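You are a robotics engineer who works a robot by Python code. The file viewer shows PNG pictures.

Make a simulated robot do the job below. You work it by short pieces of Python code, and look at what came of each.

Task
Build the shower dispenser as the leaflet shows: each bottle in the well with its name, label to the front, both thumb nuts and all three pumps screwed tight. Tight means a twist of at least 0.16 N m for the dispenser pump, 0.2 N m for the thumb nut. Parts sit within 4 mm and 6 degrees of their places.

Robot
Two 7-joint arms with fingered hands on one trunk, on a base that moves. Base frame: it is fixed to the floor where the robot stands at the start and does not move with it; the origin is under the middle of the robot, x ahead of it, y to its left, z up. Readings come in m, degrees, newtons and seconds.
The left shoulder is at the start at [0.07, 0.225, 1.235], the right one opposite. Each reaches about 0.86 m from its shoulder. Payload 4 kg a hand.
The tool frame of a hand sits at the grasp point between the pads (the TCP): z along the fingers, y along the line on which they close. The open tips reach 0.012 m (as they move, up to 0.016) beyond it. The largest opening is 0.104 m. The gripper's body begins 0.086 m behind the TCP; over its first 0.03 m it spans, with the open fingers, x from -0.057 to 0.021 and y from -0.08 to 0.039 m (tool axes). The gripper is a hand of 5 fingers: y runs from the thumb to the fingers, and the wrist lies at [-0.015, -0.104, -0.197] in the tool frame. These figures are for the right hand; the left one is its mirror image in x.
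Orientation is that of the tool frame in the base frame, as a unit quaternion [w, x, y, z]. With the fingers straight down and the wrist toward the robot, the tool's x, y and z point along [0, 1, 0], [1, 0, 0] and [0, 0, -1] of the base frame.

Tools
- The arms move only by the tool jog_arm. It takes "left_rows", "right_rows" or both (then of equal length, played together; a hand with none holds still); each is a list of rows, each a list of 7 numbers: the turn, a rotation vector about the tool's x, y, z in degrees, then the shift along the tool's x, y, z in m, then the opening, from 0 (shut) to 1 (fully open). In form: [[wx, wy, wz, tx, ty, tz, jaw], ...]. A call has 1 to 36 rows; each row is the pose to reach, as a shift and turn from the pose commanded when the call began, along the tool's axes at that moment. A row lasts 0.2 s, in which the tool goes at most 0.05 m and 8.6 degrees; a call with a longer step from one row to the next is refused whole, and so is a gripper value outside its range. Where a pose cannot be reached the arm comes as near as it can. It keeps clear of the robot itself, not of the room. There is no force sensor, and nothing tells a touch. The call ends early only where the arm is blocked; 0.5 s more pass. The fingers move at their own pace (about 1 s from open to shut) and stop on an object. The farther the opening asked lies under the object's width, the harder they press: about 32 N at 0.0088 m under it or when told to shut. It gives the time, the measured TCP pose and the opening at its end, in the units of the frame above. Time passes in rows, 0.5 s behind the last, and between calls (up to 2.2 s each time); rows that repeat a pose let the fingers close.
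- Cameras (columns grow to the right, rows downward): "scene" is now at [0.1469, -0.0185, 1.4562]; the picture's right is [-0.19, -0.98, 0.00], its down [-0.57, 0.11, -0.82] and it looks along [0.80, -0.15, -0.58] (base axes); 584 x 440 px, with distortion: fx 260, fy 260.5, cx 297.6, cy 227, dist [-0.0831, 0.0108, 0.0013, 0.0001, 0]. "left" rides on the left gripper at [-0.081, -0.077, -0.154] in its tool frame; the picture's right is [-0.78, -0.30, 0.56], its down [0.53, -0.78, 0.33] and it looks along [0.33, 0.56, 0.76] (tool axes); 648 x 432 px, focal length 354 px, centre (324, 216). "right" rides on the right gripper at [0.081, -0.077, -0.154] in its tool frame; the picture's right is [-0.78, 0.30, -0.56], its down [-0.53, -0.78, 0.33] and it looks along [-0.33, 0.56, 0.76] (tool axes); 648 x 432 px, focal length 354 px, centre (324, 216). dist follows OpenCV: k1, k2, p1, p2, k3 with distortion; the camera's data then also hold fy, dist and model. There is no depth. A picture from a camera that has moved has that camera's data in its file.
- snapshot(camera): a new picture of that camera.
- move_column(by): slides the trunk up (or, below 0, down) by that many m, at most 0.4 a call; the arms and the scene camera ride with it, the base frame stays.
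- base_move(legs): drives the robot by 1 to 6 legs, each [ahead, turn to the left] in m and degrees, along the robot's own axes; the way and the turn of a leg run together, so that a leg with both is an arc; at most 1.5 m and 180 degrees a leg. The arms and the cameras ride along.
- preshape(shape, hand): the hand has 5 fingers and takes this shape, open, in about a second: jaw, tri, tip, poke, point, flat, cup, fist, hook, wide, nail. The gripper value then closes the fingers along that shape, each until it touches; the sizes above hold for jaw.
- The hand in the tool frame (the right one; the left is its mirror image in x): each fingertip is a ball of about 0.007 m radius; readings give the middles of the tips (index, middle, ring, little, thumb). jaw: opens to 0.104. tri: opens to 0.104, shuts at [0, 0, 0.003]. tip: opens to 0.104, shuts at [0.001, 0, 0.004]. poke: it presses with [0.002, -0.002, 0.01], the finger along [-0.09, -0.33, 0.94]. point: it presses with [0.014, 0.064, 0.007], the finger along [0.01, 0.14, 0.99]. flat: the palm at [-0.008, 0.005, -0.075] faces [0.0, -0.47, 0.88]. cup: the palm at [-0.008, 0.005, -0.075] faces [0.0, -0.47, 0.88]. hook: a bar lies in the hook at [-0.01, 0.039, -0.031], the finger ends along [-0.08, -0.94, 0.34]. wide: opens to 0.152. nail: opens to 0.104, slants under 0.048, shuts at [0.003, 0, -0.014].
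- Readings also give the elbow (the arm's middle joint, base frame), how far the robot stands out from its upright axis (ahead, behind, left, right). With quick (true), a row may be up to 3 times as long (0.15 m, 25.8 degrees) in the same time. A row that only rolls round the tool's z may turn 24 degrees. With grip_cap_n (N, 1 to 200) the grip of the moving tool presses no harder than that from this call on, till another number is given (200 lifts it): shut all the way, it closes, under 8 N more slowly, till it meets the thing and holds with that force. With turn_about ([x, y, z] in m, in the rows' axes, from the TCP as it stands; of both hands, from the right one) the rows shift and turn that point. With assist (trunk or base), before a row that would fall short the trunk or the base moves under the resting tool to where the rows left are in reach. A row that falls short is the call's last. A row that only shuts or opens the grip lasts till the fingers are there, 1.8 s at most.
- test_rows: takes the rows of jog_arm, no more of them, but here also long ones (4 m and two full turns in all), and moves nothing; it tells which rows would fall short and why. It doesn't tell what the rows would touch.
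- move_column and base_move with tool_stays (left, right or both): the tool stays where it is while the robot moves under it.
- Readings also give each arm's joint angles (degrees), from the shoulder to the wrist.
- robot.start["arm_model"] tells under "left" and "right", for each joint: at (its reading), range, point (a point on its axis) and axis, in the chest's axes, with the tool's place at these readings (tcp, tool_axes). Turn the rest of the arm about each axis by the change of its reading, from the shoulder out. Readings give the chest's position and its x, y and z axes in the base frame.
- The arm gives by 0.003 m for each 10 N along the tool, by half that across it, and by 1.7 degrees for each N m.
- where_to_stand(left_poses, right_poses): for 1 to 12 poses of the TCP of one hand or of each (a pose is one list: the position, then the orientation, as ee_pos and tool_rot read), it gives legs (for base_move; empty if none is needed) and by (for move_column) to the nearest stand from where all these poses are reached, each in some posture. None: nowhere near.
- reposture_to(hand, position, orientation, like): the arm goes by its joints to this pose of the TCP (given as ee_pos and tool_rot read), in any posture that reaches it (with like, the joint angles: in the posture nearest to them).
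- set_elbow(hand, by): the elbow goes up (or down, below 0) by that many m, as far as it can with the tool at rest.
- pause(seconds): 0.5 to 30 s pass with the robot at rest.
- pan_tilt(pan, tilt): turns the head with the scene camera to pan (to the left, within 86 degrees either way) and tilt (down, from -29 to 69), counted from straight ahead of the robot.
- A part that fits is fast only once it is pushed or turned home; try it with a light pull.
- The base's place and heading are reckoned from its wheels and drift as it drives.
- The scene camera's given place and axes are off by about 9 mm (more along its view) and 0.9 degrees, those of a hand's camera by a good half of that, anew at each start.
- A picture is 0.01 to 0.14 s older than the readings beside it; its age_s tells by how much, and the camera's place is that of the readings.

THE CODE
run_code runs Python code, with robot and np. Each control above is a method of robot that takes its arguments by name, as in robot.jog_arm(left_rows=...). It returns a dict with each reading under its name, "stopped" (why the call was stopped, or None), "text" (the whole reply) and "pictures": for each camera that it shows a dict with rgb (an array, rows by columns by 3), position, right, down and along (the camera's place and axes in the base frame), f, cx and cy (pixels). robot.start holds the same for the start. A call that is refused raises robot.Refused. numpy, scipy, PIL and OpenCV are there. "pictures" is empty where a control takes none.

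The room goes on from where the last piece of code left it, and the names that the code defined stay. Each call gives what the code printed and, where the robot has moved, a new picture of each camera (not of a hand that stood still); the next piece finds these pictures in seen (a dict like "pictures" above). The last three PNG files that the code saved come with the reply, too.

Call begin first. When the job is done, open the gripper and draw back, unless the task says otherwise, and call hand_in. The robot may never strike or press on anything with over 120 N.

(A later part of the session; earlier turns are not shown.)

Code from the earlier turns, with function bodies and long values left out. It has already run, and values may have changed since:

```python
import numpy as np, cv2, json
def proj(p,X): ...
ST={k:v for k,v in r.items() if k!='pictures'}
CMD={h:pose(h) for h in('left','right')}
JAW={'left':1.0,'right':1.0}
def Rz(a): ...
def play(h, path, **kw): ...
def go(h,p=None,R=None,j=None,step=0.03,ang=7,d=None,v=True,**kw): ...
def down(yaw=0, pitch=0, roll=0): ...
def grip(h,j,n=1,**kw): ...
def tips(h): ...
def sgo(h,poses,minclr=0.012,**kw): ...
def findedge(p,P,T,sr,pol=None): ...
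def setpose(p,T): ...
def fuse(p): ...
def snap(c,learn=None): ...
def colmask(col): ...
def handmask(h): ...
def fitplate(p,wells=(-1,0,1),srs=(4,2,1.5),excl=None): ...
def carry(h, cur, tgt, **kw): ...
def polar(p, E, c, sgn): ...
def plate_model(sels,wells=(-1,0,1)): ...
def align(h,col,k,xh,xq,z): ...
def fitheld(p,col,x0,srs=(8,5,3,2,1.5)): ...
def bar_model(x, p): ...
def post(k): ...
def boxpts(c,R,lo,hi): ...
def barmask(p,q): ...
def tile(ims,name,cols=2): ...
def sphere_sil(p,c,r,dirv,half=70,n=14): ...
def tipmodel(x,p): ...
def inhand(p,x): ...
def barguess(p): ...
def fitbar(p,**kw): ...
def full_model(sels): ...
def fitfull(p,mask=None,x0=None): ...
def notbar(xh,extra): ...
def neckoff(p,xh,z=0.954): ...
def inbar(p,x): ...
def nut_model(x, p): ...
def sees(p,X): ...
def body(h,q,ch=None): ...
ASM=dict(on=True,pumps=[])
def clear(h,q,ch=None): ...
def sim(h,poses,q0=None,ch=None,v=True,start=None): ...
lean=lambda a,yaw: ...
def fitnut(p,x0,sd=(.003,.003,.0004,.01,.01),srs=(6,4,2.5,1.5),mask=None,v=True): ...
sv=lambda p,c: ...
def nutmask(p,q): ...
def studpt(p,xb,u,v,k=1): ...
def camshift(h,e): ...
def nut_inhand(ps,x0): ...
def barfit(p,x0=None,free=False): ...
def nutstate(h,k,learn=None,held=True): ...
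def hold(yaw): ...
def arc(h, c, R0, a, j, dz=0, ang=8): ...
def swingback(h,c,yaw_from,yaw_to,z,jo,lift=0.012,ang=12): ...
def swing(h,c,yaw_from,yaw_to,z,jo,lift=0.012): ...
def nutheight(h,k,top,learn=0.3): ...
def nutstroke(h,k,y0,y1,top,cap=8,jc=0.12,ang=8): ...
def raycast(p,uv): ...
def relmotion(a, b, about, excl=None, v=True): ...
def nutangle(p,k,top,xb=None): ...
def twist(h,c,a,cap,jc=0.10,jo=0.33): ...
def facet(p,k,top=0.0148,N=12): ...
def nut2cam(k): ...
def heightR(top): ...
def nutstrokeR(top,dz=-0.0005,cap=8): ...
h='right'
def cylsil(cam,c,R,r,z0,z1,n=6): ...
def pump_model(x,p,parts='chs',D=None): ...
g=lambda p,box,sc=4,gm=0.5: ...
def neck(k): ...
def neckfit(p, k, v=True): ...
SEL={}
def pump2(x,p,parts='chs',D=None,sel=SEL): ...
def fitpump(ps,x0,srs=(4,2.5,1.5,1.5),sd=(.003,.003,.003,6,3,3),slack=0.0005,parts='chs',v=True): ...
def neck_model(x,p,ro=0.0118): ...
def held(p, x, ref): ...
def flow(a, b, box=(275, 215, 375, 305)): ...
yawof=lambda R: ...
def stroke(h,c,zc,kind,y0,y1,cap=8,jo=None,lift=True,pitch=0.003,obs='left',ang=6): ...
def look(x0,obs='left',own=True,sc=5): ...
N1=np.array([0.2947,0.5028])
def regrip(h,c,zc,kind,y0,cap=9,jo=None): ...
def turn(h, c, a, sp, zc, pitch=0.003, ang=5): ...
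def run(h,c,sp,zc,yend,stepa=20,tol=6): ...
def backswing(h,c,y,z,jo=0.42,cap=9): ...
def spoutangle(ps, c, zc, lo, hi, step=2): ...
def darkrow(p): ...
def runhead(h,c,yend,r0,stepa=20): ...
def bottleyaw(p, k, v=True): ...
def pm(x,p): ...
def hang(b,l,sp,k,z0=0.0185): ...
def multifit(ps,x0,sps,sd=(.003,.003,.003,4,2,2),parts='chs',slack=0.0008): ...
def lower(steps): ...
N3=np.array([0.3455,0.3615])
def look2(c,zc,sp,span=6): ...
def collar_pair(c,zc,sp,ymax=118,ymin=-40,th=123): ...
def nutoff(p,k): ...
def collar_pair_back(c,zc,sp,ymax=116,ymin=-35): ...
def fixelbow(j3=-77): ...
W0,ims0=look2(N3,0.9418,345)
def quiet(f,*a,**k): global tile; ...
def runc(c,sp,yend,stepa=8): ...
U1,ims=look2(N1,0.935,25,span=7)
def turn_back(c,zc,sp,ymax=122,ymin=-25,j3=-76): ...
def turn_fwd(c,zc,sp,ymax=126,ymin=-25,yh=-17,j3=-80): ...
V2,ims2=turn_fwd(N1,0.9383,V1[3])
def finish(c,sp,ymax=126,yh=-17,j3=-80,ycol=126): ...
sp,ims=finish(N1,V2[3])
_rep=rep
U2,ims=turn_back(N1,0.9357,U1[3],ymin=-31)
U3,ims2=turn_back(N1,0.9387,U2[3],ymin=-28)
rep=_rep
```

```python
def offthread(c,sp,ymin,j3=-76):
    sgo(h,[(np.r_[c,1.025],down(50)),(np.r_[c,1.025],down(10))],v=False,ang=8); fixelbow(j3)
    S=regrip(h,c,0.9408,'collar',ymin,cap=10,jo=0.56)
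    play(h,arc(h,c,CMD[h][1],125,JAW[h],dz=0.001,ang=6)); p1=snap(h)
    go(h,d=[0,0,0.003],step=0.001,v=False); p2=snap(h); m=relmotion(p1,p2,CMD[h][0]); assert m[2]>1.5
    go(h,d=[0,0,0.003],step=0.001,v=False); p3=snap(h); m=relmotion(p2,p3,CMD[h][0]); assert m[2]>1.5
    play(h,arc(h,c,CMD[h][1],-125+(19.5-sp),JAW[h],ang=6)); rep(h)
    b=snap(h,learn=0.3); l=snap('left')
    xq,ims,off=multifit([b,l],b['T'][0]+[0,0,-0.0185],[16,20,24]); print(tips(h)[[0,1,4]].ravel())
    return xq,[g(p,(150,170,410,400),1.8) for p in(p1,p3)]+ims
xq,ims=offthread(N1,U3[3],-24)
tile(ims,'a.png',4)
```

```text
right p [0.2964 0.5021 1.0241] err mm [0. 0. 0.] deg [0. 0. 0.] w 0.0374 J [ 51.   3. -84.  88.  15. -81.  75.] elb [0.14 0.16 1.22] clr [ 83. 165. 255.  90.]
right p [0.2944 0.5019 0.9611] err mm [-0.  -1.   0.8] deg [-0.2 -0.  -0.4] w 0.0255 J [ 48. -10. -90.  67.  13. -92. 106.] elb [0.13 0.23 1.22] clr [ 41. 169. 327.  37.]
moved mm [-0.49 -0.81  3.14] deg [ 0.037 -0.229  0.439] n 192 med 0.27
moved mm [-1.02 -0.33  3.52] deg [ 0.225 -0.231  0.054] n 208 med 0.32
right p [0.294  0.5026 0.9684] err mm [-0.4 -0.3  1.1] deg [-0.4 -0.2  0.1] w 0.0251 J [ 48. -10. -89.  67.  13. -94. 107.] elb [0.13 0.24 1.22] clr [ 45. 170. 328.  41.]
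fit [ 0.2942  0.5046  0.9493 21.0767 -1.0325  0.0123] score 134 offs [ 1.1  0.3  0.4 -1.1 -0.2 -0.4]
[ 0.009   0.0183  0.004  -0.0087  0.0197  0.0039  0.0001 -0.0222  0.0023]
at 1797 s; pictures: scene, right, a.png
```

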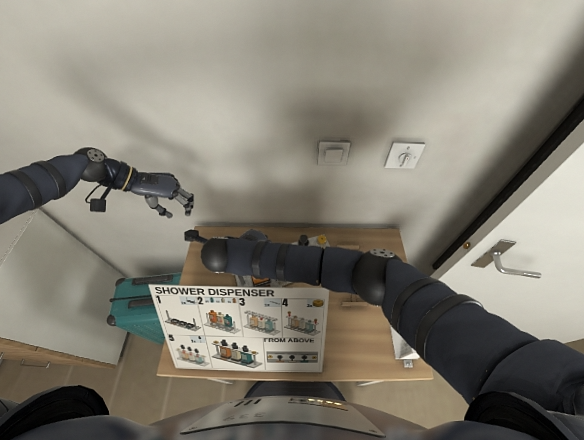

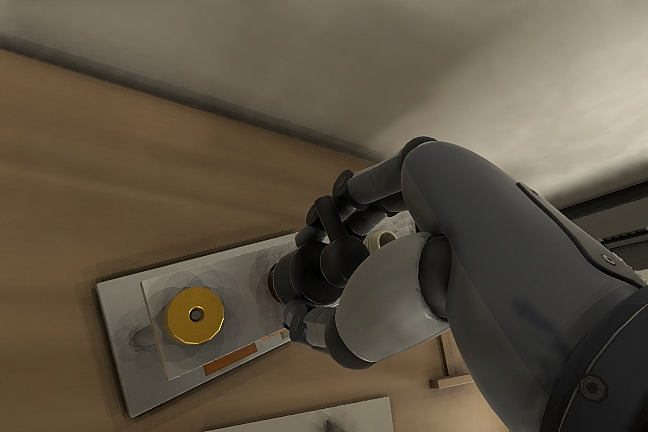

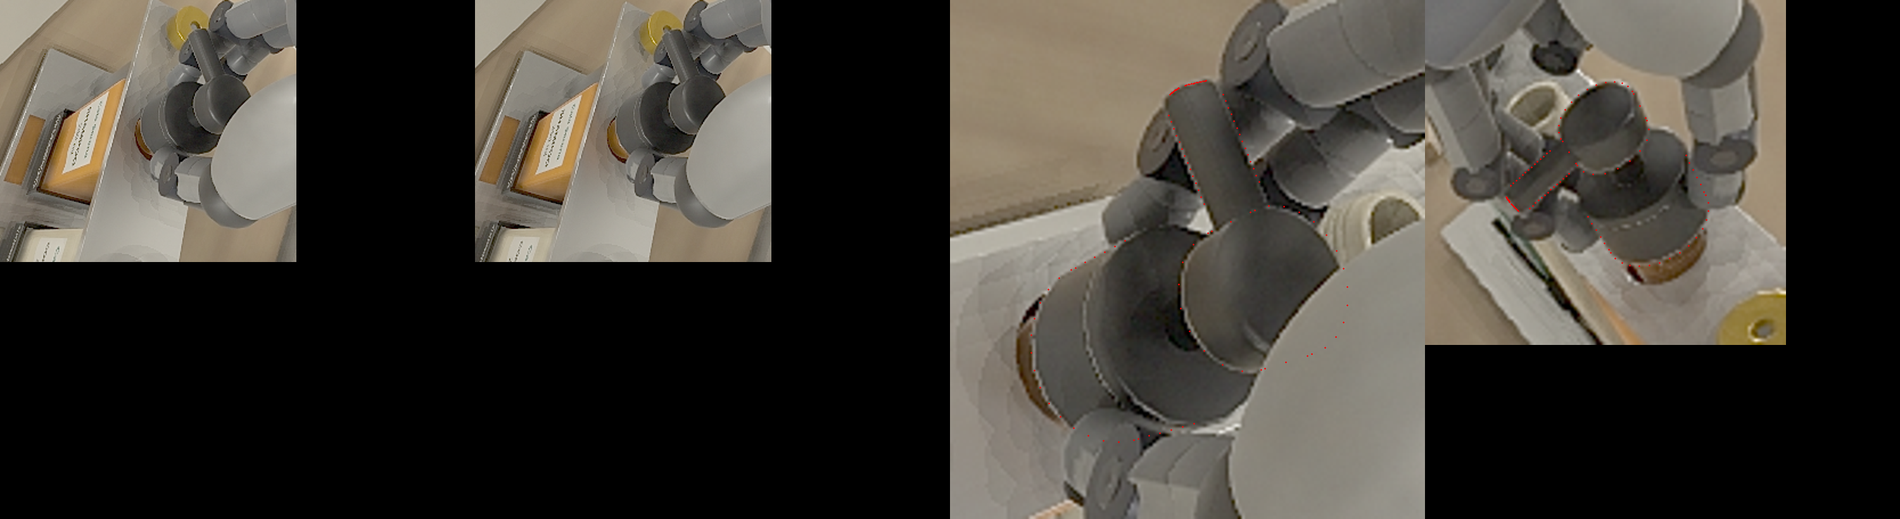

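```python
def seton(c,xq,sp0=19.0,z0=0.0185):
    carry(h,(xq[:3],Rz(xq[3])),(np.r_[c[0]-0.0002,c[1]+0.0003,0.9450],Rz(sp0)),step=0.001,v=False)
    b=snap(h); l=snap('left'); x,ims,off=multifit([b,l],b['T'][0]+[0,0,-z0],[sp0-3,sp0,sp0+3])
    if abs(x[3]-sp0)>1: play(h,arc(h,c,CMD[h][1],sp0-x[3],JAW[h],ang=2))
    go(h,d=[0,0,-(x[2]-0.9406)],step=0.0001,v=False)
    b2=snap(h); l2=snap('left'); relmotion(b,b2,CMD[h][0]); x,ims,off=multifit([b2,l2],b2['T'][0]+[0,0,-z0+0.001],[sp0-3,sp0,sp0+3])
    play(h,arc(h,c,CMD[h][1],-9,JAW[h],dz=0,ang=2))
    grip(h,0.56,n=2); go(h,d=[0,0,0.057],step=0.014,v=False)
    y,ims2=look2(c,0.9418,sp0-9)
    return x,y,ims+ims2[:1]
def rep(h): pass
XS,V0,ims=seton(N1,xq)
V1,ims1=turn_fwd(N1,0.9417,V0[3])
V2,ims2=turn_fwd(N1,0.9388,V1[3])
rep=_rep; rep(h)
tile(ims+ims1[:1]+ims2[:1],'a.png',6)
```

```text
fit [ 0.2947  0.5036  0.9443 18.9005 -0.7934  0.3378] score 136 offs [ 0.8  0.6 -0.1 -0.8 -0.5  0.2]
moved mm [-0.16  0.86 -1.84] deg [-0.104 -0.089 -0.164] n 174 med 0.32
fit [ 0.2948  0.505   0.9434 19.3514 -0.3432 -0.6208] score 135 offs [ 0.8  0.4  0.2 -0.8 -0.3 -0.1]
fit [ 0.2947  0.5032  0.9427 12.1301 -0.6638  0.4608] score 184 offs [ 0.6  0.2  0.1 -0.6 -0.2  0. ]
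head w 0.0179 0.0177 moved mm [-0.49 -0.23  0.88] deg [0.013 0.039 0.072] n 128 med 0.16
fit [  0.2945   0.5042   0.9419 246.1117  -0.5783   0.1743] score 136 offs [-0.1  0.3 -0.   0.1 -0.1  0.2]
fit [ 0.2956  0.5041  0.9395 23.0794 -0.5969 -0.0773] score 181 offs [ 0.7  0.6 -0.  -0.5 -0.4  0.2]
head w 0.0167 0.0159 moved mm [-0.42 -1.12  0.3 ] deg [-0.005  0.061 -0.247] n 144 med 0.30
fit [  0.295    0.5031   0.939  246.1334  -0.77     0.0597] score 137 offs [ 0.6  0.2  0.1 -0.6 -0.1  0.1]
fit [ 0.2953  0.5035  0.937  23.0284 -0.971   0.1111] score 182 offs [ 0.8  0.7  0.2 -0.7 -0.6  0.1]
right p [0.2953 0.5024 1.0114] err mm [ 0.9 -0.5  0.4] deg [-0.1 -0.1 -0.1] w 0.0574 J [ 50.  -8. -85.  74.  13. -99. 104.] elb [0.13 0.23 1.22] clr [ 77. 168. 316.  78.]
at 1903 s; pictures: scene, right, a.png
```

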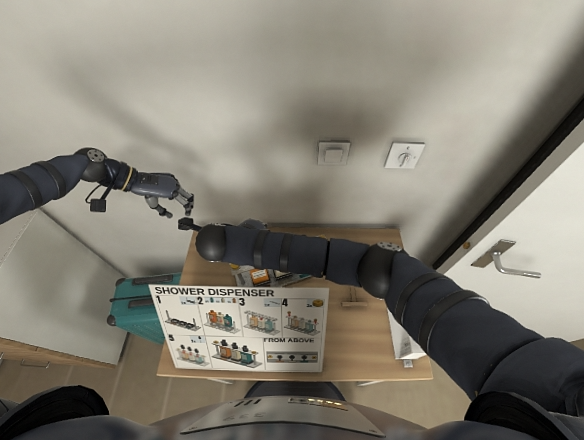

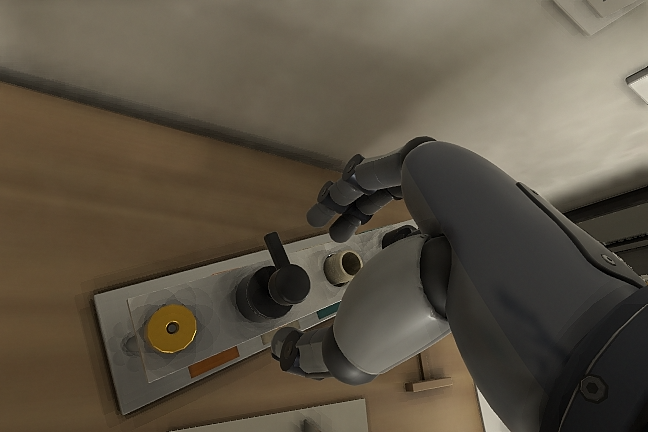

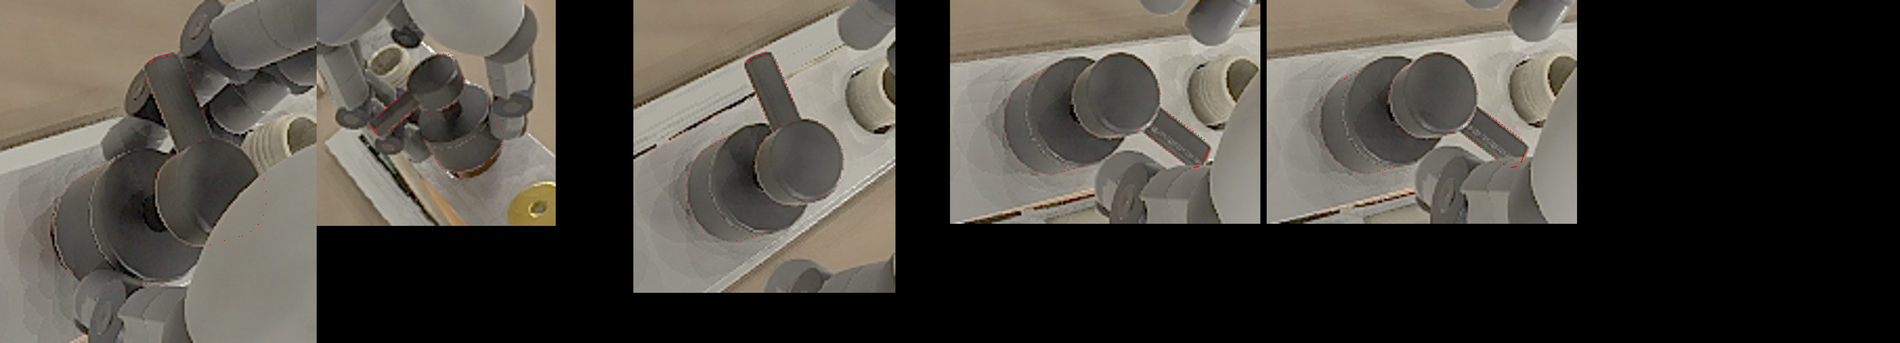

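```python
sp,ims=finish(N1,V2[3]); print(sp)
tile(ims,'a.png',4)
```

```text
right p [0.2935 0.5017 1.02  ] err mm [0. 0. 0.] deg [0. 0. 0.] w 0.0574 J [ 46.   2. -80.  88.  11. -82.  71.] elb [0.13 0.17 1.2 ] clr [ 81. 166. 266.  86.]
right p [0.2963 0.5031 0.984 ] err mm [ 1.4  0.5 -0.9] deg [-0.2  0.3 -0.1] w 0.0174 J [ 60.  -5. -82.  44. 100. -70. -87.] elb [0.17 0.21 1.27] clr [ 93. 109. 284.  54.]
111 (np.int64(283), 75) 0.0176
96 (np.int64(283), 80) 0.0176
81 (np.int64(283), 67) 0.0177
66 (np.int64(283), 77) 0.0179
51 (np.int64(283), 70) 0.0179
36 (np.int64(284), 41) 0.0182
21 (np.int64(284), 43) 0.0182
6 (np.int64(284), 87) 0.0164
-9 (np.int64(283), 98) 0.016
-17 (np.int64(282), 77) 0.016
fit [  0.2953   0.5034   0.9361 245.758   -0.5604  -0.0906] score 120 offs [ 0.8  0.3  0.1 -0.7 -0.2  0. ]
right p [0.2949 0.5    0.9549] err mm [ 0.  -2.5  0.4] deg [-0.1  0.1  0.3] w 0.0261 J [ 60.  -7. -91.  37. 109. -66. -93.] elb [0.17 0.22 1.27] clr [ 95. 111. 297.  33.]
hand yaw 118.4 spout 241.9 rel 123.6 score 49 w 0.0259 xyz [0.2951 0.5022 0.9343]
hand yaw 110.0 spout 234.4 rel 124.4 score 42 w 0.0258 xyz [0.2948 0.5015 0.9347]
hand yaw 102.3 spout 226.5 rel 124.1 score 43 w 0.0257 xyz [0.2954 0.502  0.9348]
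hand yaw 94.2 spout 217.4 rel 123.2 score 51 w 0.0257 xyz [0.2955 0.5012 0.9347]
hand yaw 86.1 spout 209.7 rel 123.6 score 42 w 0.0263 xyz [0.2954 0.5018 0.9352]
hand yaw 78.5 spout 207.2 rel 128.7 score 56 w 0.0259 xyz [0.295  0.5022 0.9355]
hand yaw 70.6 spout 206.7 rel 136.1 score 68 w 0.0253 xyz [0.2939 0.5025 0.935 ]
STOP
206.72418912170912
at 1943 s; pictures: scene, right, a.png
```

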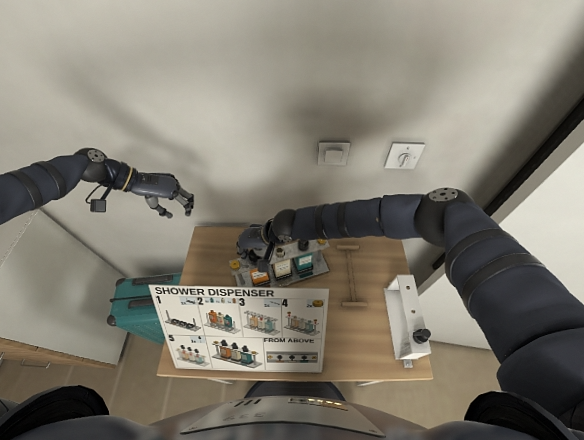

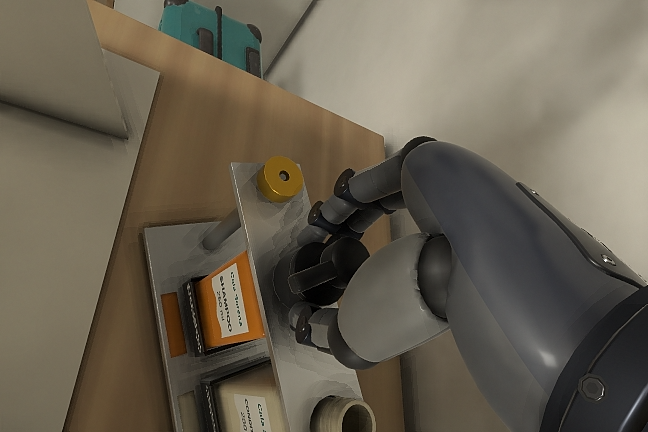

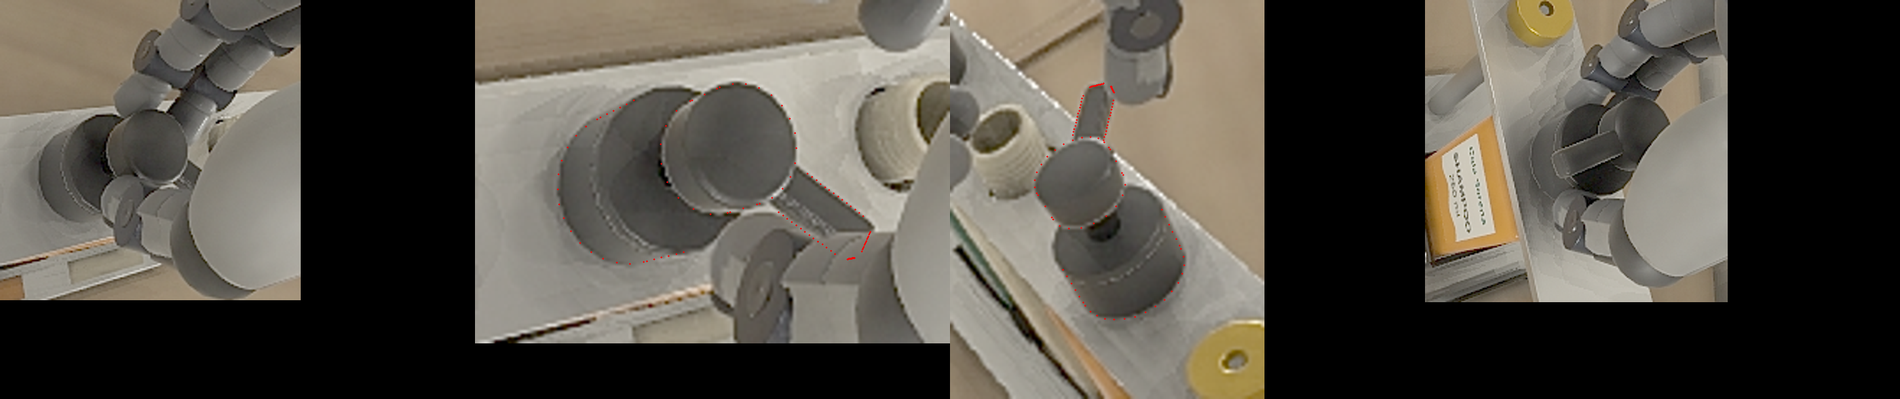

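```python
def tighten(c,y0,a,cap,z=0.9345+0.0175,jo=0.42):
    grip(h,jo,n=2); yc=yawof(CMD[h][1]); n=max(1,int(np.ceil(abs(y0-yc)/8)))
    pc=lambda y,zz: np.r_[np.array(c[:2])-0.0003*np.array([np.cos(np.radians(y)),np.sin(np.radians(y))]),zz]
    play(h,[(pc(yc+(y0-yc)*i/n,z),down(yc+(y0-yc)*i/n),jo) for i in range(1,n+1)]+[(pc(y0,z),down(y0),jo)]*5)
    p0=snap(h); grip(h,0.05,n=6,grip_cap_n=cap); p1=snap(h); w=ST[h+'_width']; relmotion(p0,p1,CMD[h][0])
    path=arc(h,c,CMD[h][1],a,0.05,ang=2); play(h,path+[path[-1]]*4); p2=snap(h); w2=ST[h+'_width']; tp=tips(h)[[0,1,4],:2].ravel()*1000
    grip(h,0.05,n=3); p2b=snap(h); print('hold:',end=' '); relmotion(p2,p2b,CMD[h][0])
    grip(h,jo,n=5); p3=snap(h); print('let go:',end=' '); m=relmotion(p2b,p3,CMD[h][0])
    print('cap',cap,'w',w,w2,'tips',tp,'torque about %.2f N m'%(-m[5]/1.7))
    return p0,p1,p2b,p3
tw=tighten(N1,112,-18,22)
go(h,d=[0,0,0.06],step=0.014,v=False); go(h,np.r_[N1,1.02],down(70),v=False)
F1,ims=look2(N1,0.9345,205,span=4)
tile([g(p,(200,170,410,380),2.2) for p in tw[1:3]]+ims,'a.png',4)
```

```text
moved mm [-0.02 -0.51  0.03] deg [-0.031 -0.007 -0.063] n 193 med 0.16
hold: moved mm [-0.03  0.01  0.05] deg [-0.005 -0.007 -0.013] n 218 med 0.04
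let go: moved mm [-0.8   0.47  0.62] deg [-0.037 -0.094  0.026] n 224 med 0.22
cap 22 w 0.0227 0.0218 tips [  8.5  17.   -8.2  18.9   1.1 -19.9] torque about -0.02 N m
fit [  0.2943   0.5032   0.9327 204.8395   0.2002  -1.2498] score 115 offs [-0.3 -0.6  0.3  0.2  0.6 -0.6]
at 1958 s; pictures: scene, right, a.png
```

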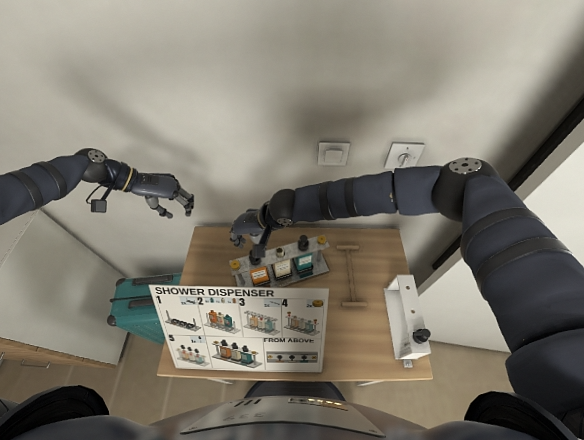

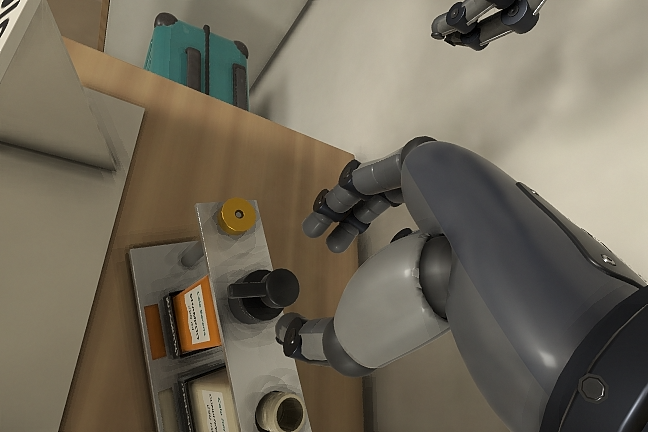

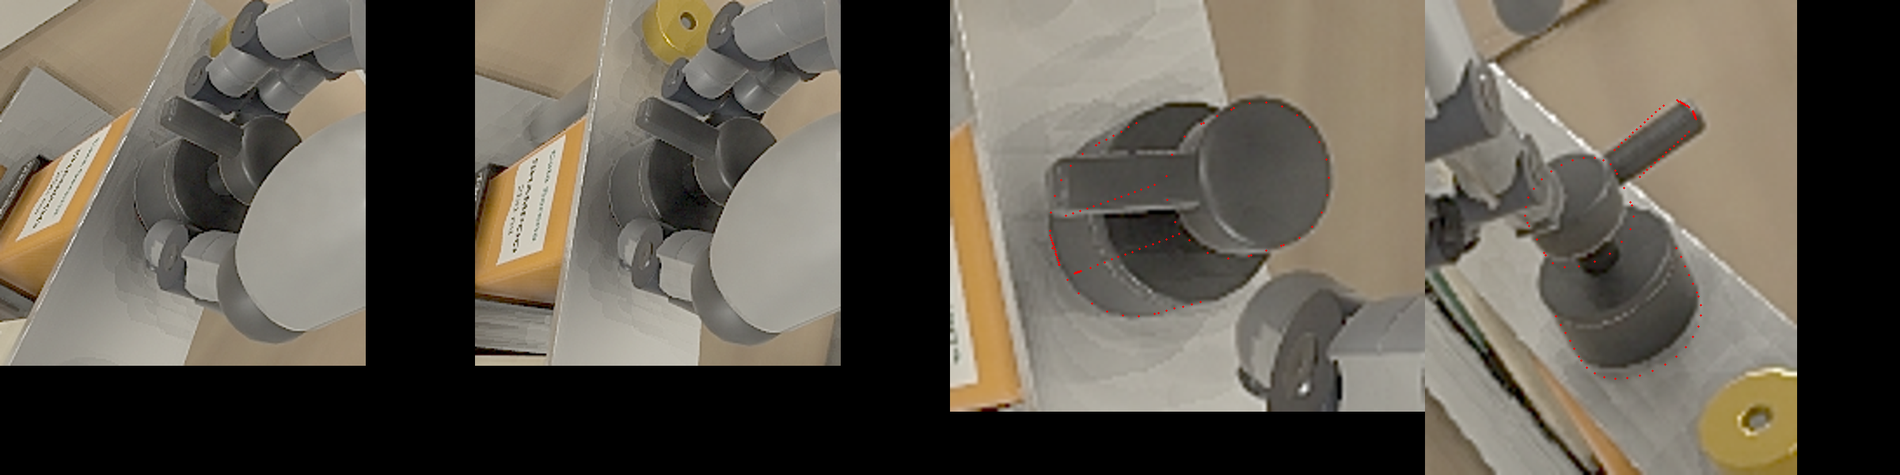

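```python
ims=[]
for p in tw:
    y=yawof(p['T'][1]); x,im,off=multifit([p],np.r_[N1,0.9345],y+np.array([84,90,96,102,108]),sd=(.002,.002,.0005,4,1,1)); print('hand',round(y,1),'rel',round(x[3]-y,1)); ims.append(g(p,(230,190,400,360),2.75))
F1,im2=look2(N1,0.9345,189,span=4)
tile(ims+im2,'a.png',4)
```

```text
fit [  0.2942   0.5023   0.9345 207.8032   0.0693  -0.764 ] score 48 offs [0]
hand 112.0 rel 95.8
fit [  0.2945   0.5032   0.9346 208.746   -0.321   -0.6674] score 48 offs [0]
hand 111.9 rel 96.8
fit [  0.2946   0.5034   0.9346 191.182   -0.3877  -0.4202] score 46 offs [0]
hand 94.2 rel 96.9
fit [  0.2934   0.502    0.9345 190.687   -0.2895  -0.6277] score 51 offs [0]
hand 94.1 rel 96.6
fit [  0.2939   0.5023   0.9347 191.1035  -0.591   -0.6448] score 168 offs [-0.8  0.  -0.1  0.6 -0.1  0.1]
at 1958 s; pictures: a.png
```

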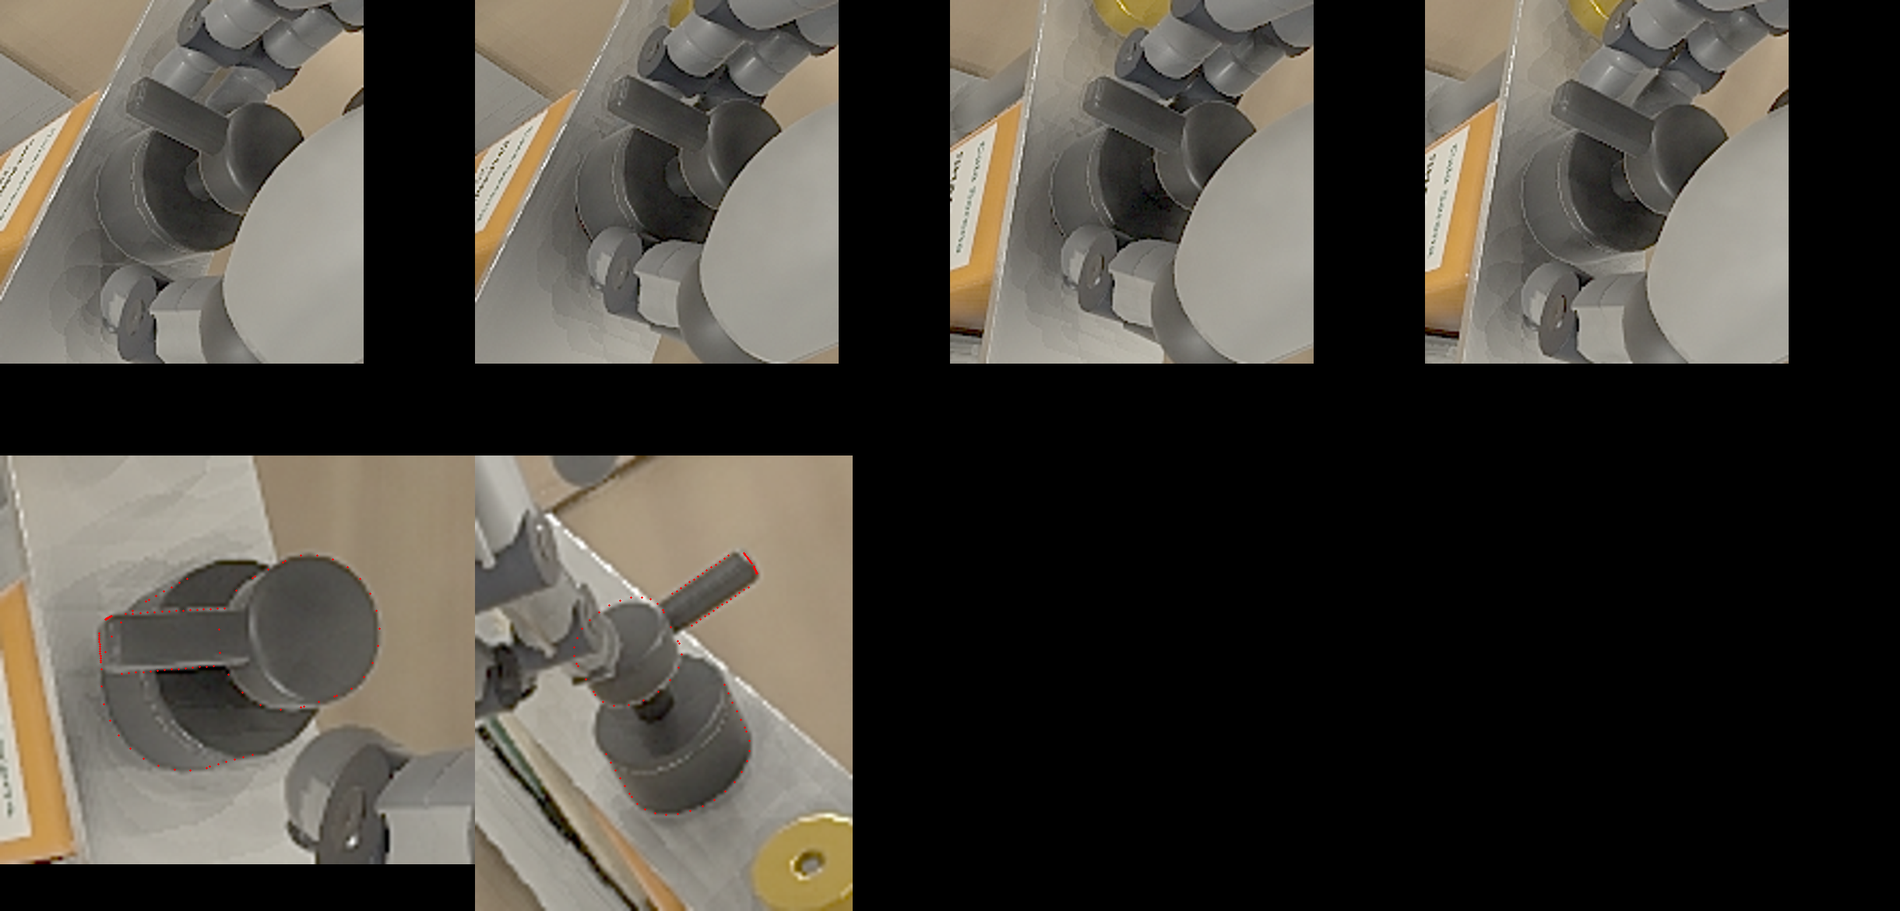

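```python
S=regrip(h,N1,0.9335,'collar',100,cap=9)
seq,sp=runc(N1,191,70,stepa=6)
tile([g(p,(200,170,410,380),2.2) for p in [S[2]]+seq[-3:]],'a.png',4)
```

```text
right p [0.296  0.5015 0.954 ] err mm [ 1.2 -1.   1. ] deg [ 0.  -0.  -0.1] w 0.0246 J [  64.    3. -102.   59.  107.  -41.  -59.] elb [0.18 0.16 1.28] clr [ 61. 150. 237.  33.]
hand yaw 94.1 spout 190.8 rel 96.7 score 54 w 0.0246 xyz [0.2952 0.5039 0.9332]
hand yaw 88.2 spout 190.3 rel 102.1 score 52 w 0.0244 xyz [0.296  0.5039 0.9339]
STOP
at 1965 s; pictures: scene, right, a.png
```

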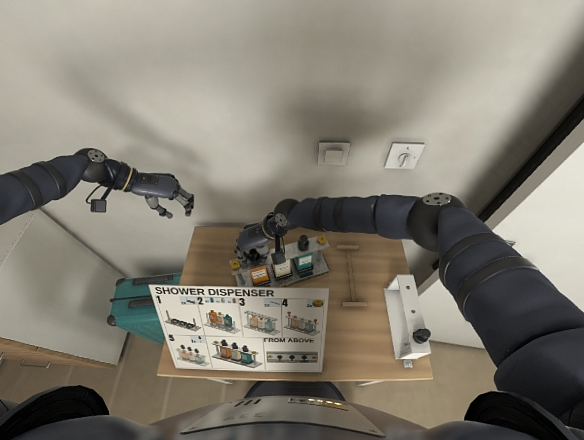

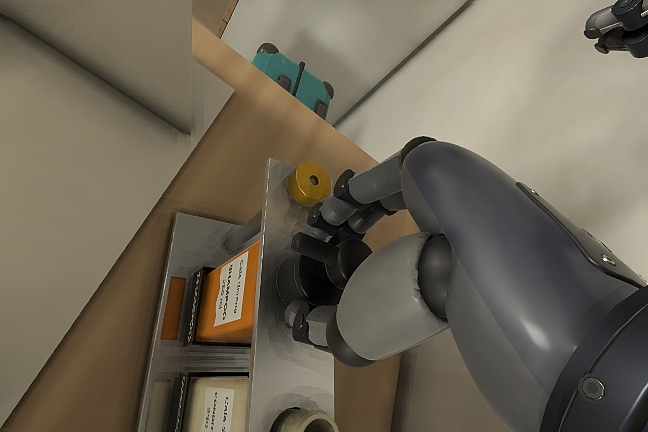

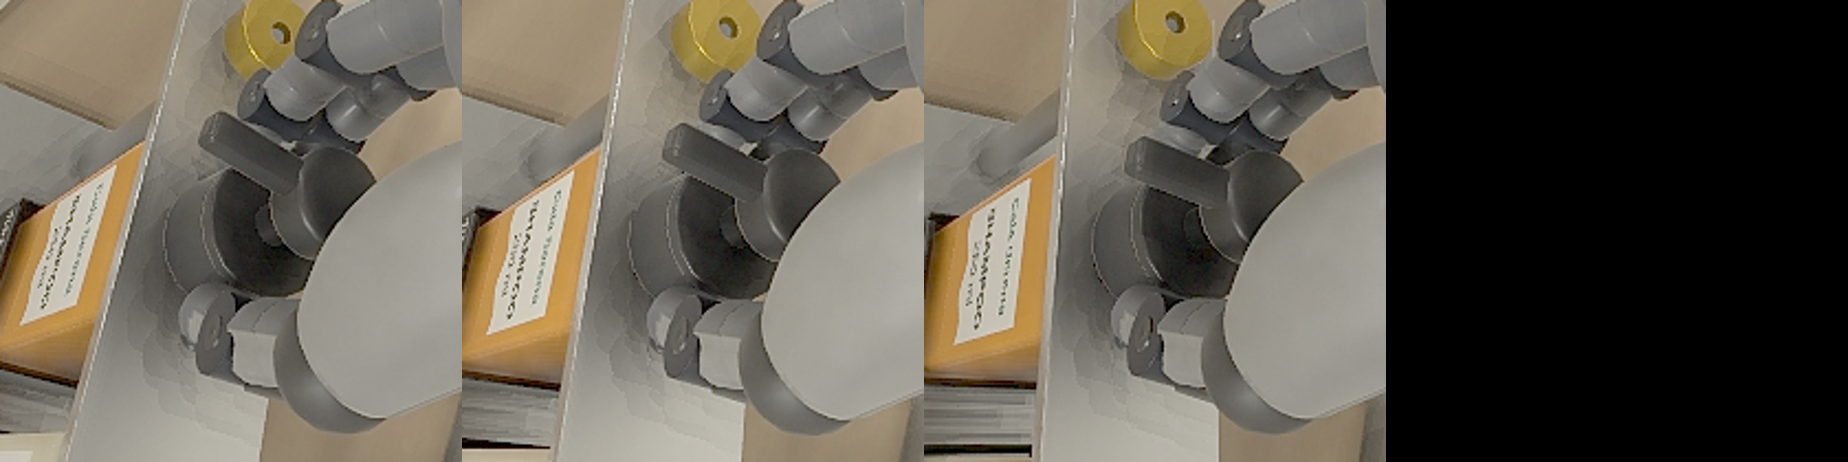

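```python
def probe(c,y0,a,cap,z=0.9345+0.0175,jo=0.42,ang=2,hold=2):
    grip(h,jo,n=2); yc=yawof(CMD[h][1]); n=max(1,int(np.ceil(abs(y0-yc)/8)))
    pc=lambda y,zz: np.r_[np.array(c[:2])-0.0003*np.array([np.cos(np.radians(y)),np.sin(np.radians(y))]),zz]
    play(h,[(pc(yc+(y0-yc)*i/n,z),down(yc+(y0-yc)*i/n),jo) for i in range(1,n+1)]+[(pc(y0,z),down(y0),jo)]*3)
    j=0.05 if cap else jo
    if cap: grip(h,j,n=5,grip_cap_n=cap)
    P=[]; TP=[]; p0=snap(h); t0=tips(h)[[0,1,4],:2].ravel()*1000
    play(h,arc(h,c,CMD[h][1],a,j,ang=ang)); P.append(snap(h)); TP.append(tips(h)[[0,1,4],:2].ravel()*1000)
    for i in range(hold): grip(h,j,n=1); P.append(snap(h)); TP.append(tips(h)[[0,1,4],:2].ravel()*1000)
    grip(h,jo,n=5); pe=snap(h)
    print('cap',cap,'tips before',t0)
    for p,t in zip(P,TP): m=relmotion(p,pe,CMD[h][0],v=False); print('   to rest: mm',m[:3].round(2),'deg',m[3:].round(3),'tips',t)
    return [p0]+P+[pe]
Q0=probe(N1,100,-12,0); Q1=probe(N1,100,-12,9)
tile([g(p,(230,190,400,360),2.75) for p in Q1[:2]+Q1[-2:]],'a.png',4)
```

```text
cap 0 tips before [  9.4  27.6  -7.6  28.3   0.3 -30.1]
   to rest: mm [ 0.01  0.19 -0.22] deg [ 0.015  0.095 -0.221] tips [  9.4  27.6  -7.6  28.3   0.3 -30.1]
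   to rest: mm [-0.19  0.22  0.15] deg [ 0.013 -0.007  0.054] tips [  9.4  27.6  -7.6  28.3   0.3 -30.1]
   to rest: mm [-0.06  0.13  0.05] deg [-0.003 -0.01   0.038] tips [  9.4  27.6  -7.6  28.3   0.3 -30.1]
cap 9 tips before [  8.9  19.8  -8.8  19.8   0.3 -21.4]
   to rest: mm [0.45 0.21 0.78] deg [ 0.04  -0.046 -0.208] tips [  9.3  17.7  -8.8  19.8  -3.1 -21.3]
   to rest: mm [0.36 0.2  0.69] deg [ 0.026 -0.093 -0.241] tips [  9.3  17.7  -8.8  19.8  -2.  -21.1]
   to rest: mm [0.3  0.25 0.66] deg [ 0.034 -0.073 -0.262] tips [  9.3  17.7  -8.8  19.8  -1.5 -20.9]
at 1979 s; pictures: scene, right, a.png
```

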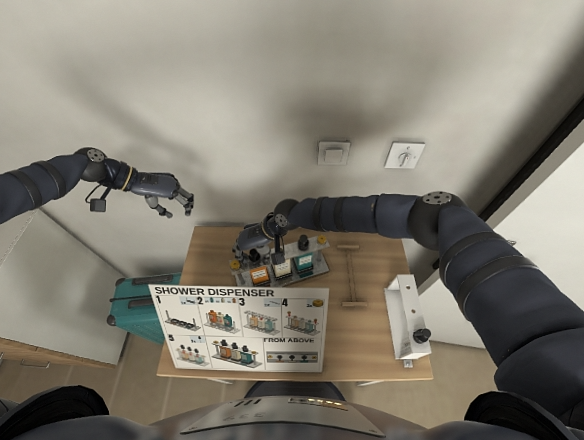

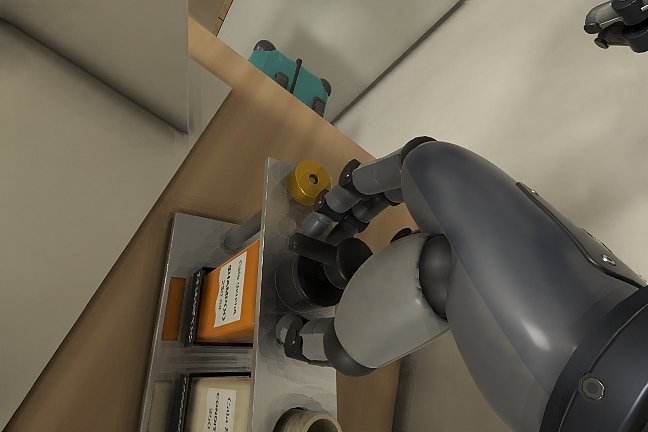

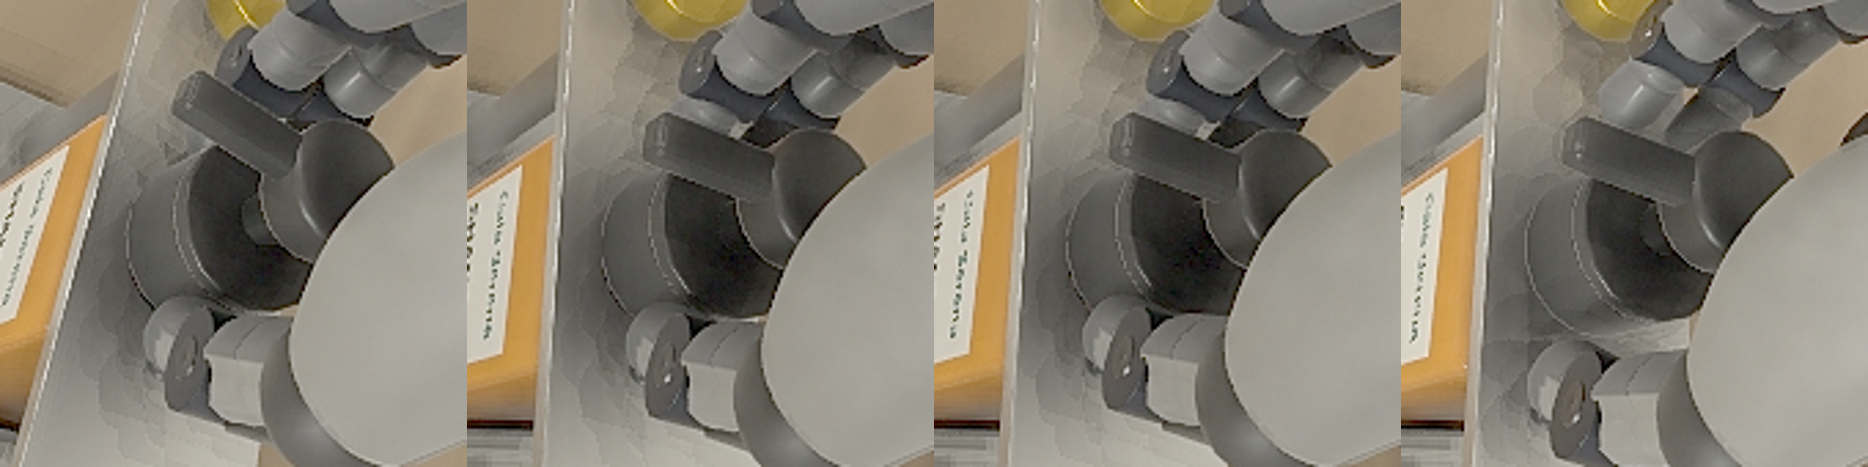

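```python
def spouts(Q):
    out=[]
    for p in Q:
        y=yawof(p['T'][1]); best=None
        for s_ in np.arange(70,135,6):
            SEL.pop(p['id'],None); x=fitpump([p],np.r_[p['T'][0][:2],0.9345,y+s_,0,0],sd=(.002,.002,.0005,3,1,1),srs=(3,2,1.5),v=False)
            P,T=pump2(x,p,'s'); q,n,ok=findedge(p,P,T,1.5); sc=(ok*np.exp(-0.5*((((proj(p,P)-q)*n).sum(1))/0.6)**2)).sum()
            if best is None or sc>best[0]: best=(sc,x[3])
        out.append((round(float(y),1),round(float(best[1]),1),int(best[0])))
    print('hand,spout,score',out)
Q2=probe(N1,100,-16,14); spouts([Q2[0],Q2[1],Q2[-1]])
tile([g(p,(230,190,400,360),2.75) for p in Q2[:2]+Q2[-2:]],'a.png',4)
```

```text
cap 14 tips before [  9.6  18.   -9.5  20.2  -0.1 -21.2]
   to rest: mm [ 1.11  0.01 -0.16] deg [-0.137 -0.409 -0.407] tips [  8.8  15.7  -7.6  19.7  -4.2 -20.9]
   to rest: mm [ 1.15 -0.05  0.13] deg [-0.064 -0.072 -0.388] tips [  8.8  15.7  -7.6  19.7  -3.3 -20.4]
   to rest: mm [1.13 0.   0.03] deg [-0.032 -0.054 -0.453] tips [  8.4  15.9  -7.6  19.7  -1.9 -21.1]
hand,spout,score [(100.3, 191.9, 46), (84.6, 191.8, 50), (84.1, 191.3, 45)]
at 1987 s; pictures: scene, right, a.png
```

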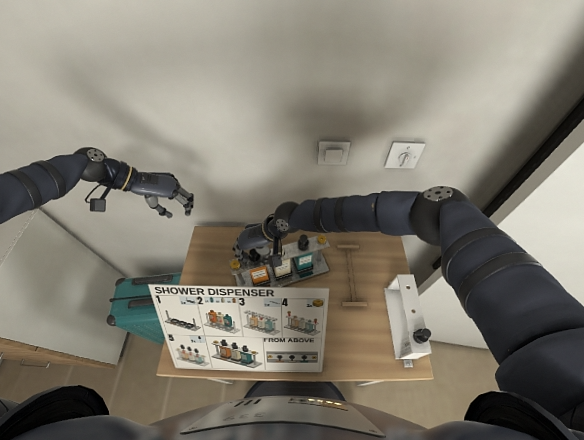

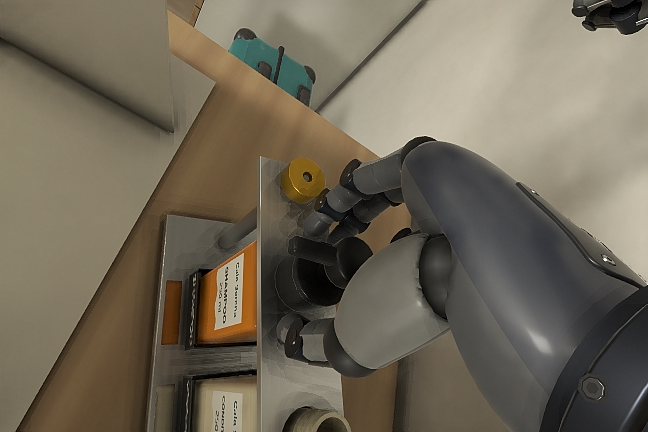

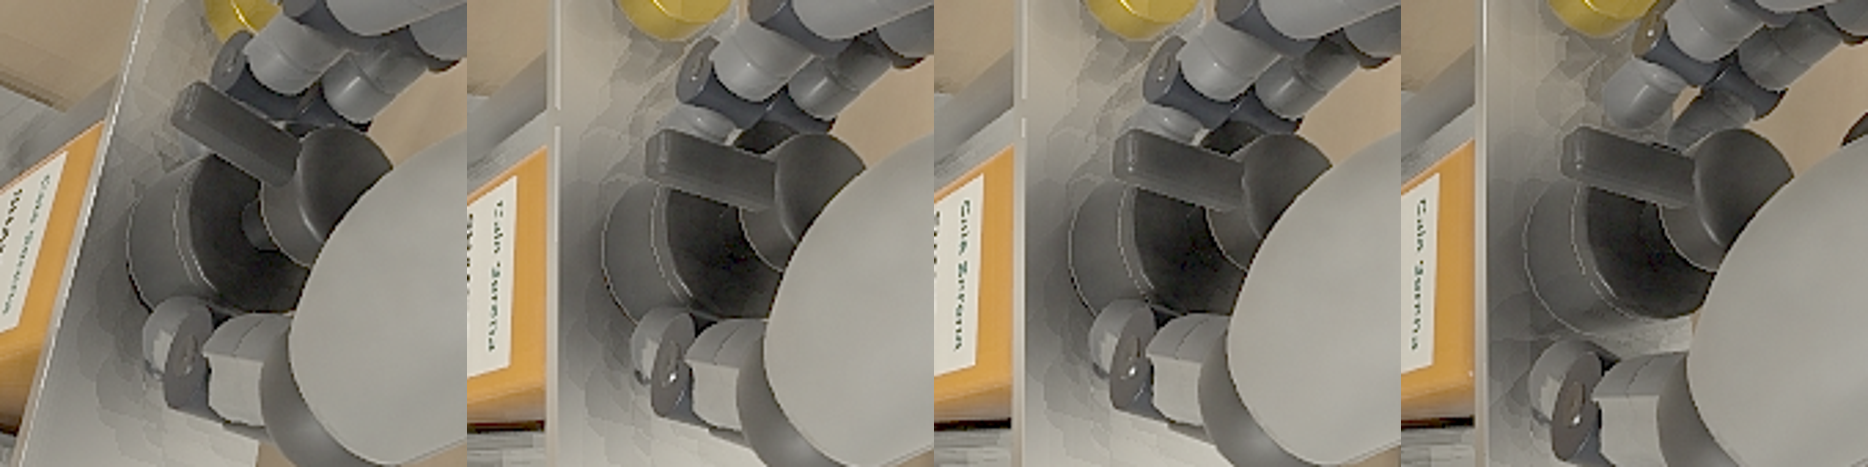

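```python
go(h,d=[0,0,0.078],step=0.015,v=False)
ASM['pumps']=[1]
sgo(h,[(np.r_[N1,1.03],down(30)),(np.r_[N3,1.03],down(20))],v=False); fixelbow(-74)
sgo('left',[([0.385,0.63,1.08],down(-75,5))],v=False); snap('left',learn=0.5)
def rep(h): pass
S=regrip(h,N3,0.934,'collar',55,cap=15)
play(h,arc(h,N3,CMD[h][1],61,JAW[h],dz=0.0005,ang=5))
grip(h,0.44,n=2); go(h,d=[0,0,0.058],step=0.014,v=False)
sgo(h,[(CMD[h][0],down(50)),(CMD[h][0],down(-20))],v=False,ang=8)
Z,ims0=look2(N3,0.9355,232,span=7); assert abs(Z[3]-232)<14
stroke(h,N3,0.9353,'head',Z[3]-360+98,118,cap=8)
go(h,R=down(90),v=False)
Z,ims1=look2(N3,0.9365,18,span=7); assert abs(Z[3]-18)<12
Z,ims2=turn_back(N3,0.9365,Z[3],ymax=116,ymin=-35,j3=-70)
rep=_rep; rep(h)
tile(ims0[:1]+ims1[:1]+ims2[:1]+ims2[2:3],'a.png',6)
```

```text
right p [0.3448 0.3624 1.0286] err mm [0. 0. 0.] deg [0. 0. 0.] w 0.0444 J [ 59.  28. -88.  98.  28. -62.  63.] elb [0.15 0.03 1.28] clr [126. 115. 145.  94.]
fit [  0.3455   0.3622   0.9352 223.1454  -0.5366  -0.3208] score 120 offs [ 1.   0.1  0.3 -1.  -0.  -0.4]
head w 0.0171 0.0157 moved mm [ 0.07 -0.83 -0.31] deg [-0.122  0.045 -0.106] n 214 med 0.14
fit [ 0.3446  0.3615  0.9353 16.4917 -0.8398  0.6161] score 135 offs [-0.6 -0.3 -0.1  0.4  0.3 -0.1]
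fit [  0.3447   0.3633   0.9385 239.3075  -0.6081  -0.0198] score 119 offs [ 0.7  0.4 -0.  -0.8 -0.1  0.1]
head w 0.0182 0.0177 moved mm [-0.44 -0.48  1.16] deg [ 0.08  -0.113 -0.165] n 214 med 0.18
fit [ 0.3444  0.3611  0.939  13.692  -1.6301  0.7023] score 134 offs [-0.2 -0.3 -0.  -0.   0.2 -0.1]
right p [0.3456 0.3602 1.0143] err mm [-0.2 -0.6  0.9] deg [ 0.1  0.3 -0.3] w 0.0371 J [  74.   24. -104.   72.  118.  -44.  -64.] elb [0.18 0.04 1.34] clr [136.  98. 136.  73.]
at 2071 s; pictures: scene, right, left, a.png
```

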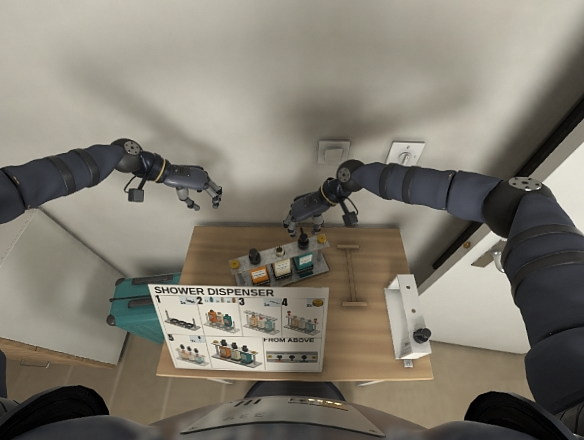

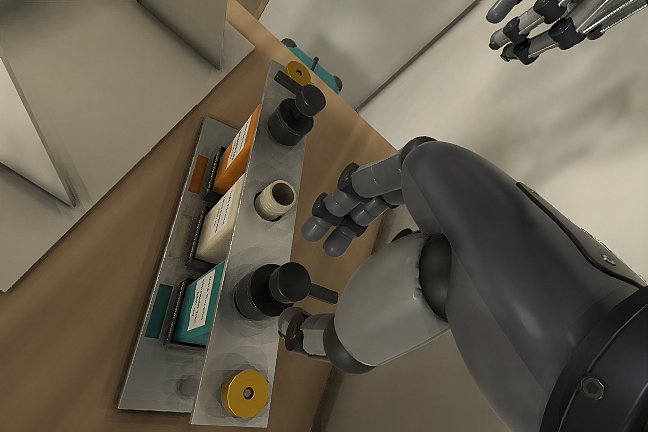

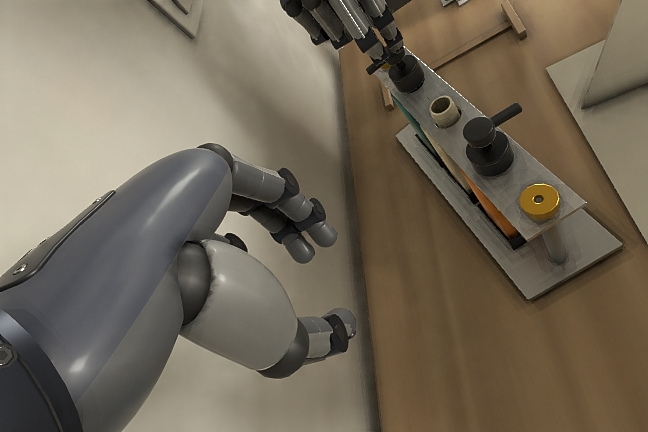

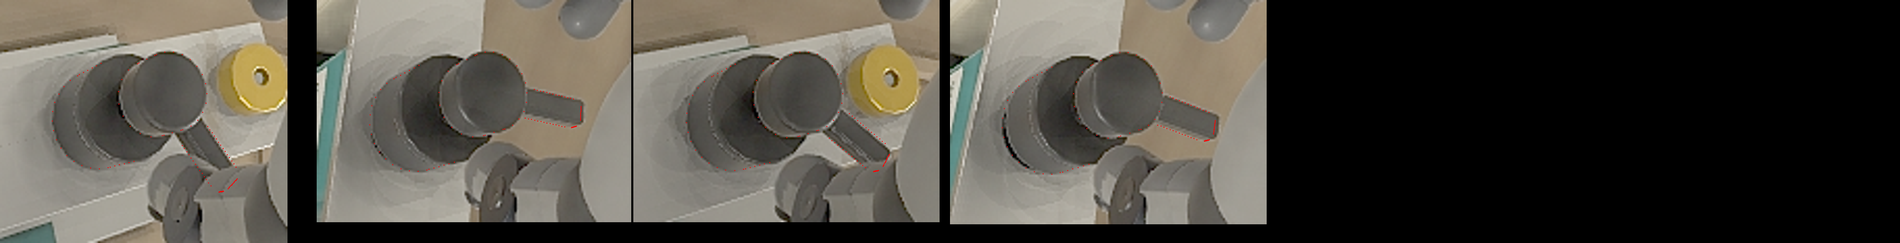

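```python
def rep(h): pass
Z,ims2=turn_back(N3,0.9393,Z[3],ymax=116,ymin=-35,j3=-70)
xq,ims=offthread(N3,Z[3],-33,j3=-70)
rep=_rep; rep(h)
tile(ims,'a.png',4)
```

```text
fit [  0.3454   0.3632   0.9415 240.0969  -0.8194   0.0205] score 116 offs [ 1.2  0.6 -0.1 -1.2 -0.3  0.1]
head w 0.0169 0.0168 moved mm [-0.29 -0.75 -0.11] deg [-0.038  0.056 -0.11 ] n 233 med 0.13
fit [ 0.3442  0.3609  0.9421 20.9717 -0.4732  0.3643] score 137 offs [-0.2 -0.3  0.  -0.   0.2 -0.1]
moved mm [ 0.44 -0.43  2.82] deg [0.05  0.005 0.107] n 235 med 0.15
moved mm [-0.45 -0.28  2.43] deg [ 0.017 -0.001 -0.021] n 240 med 0.14
fit [ 0.3446  0.3632  0.9485 21.1538  0.3479  0.7663] score 135 offs [ 1.4  0.4  0.3 -1.4 -0.3 -0.3]
[ 0.009   0.0184  0.0039 -0.0091  0.0181  0.0042  0.0004 -0.0218  0.0025]
right p [0.3445 0.3616 0.9664] err mm [-0.3 -0.  -0.7] deg [0.1 0.  0.1] w 0.0244 J [ 51.  10. -86.  81.  18. -93. 109.] elb [0.14 0.12 1.22] clr [ 86. 122. 219.  42.]
at 2140 s; pictures: scene, right, a.png
```

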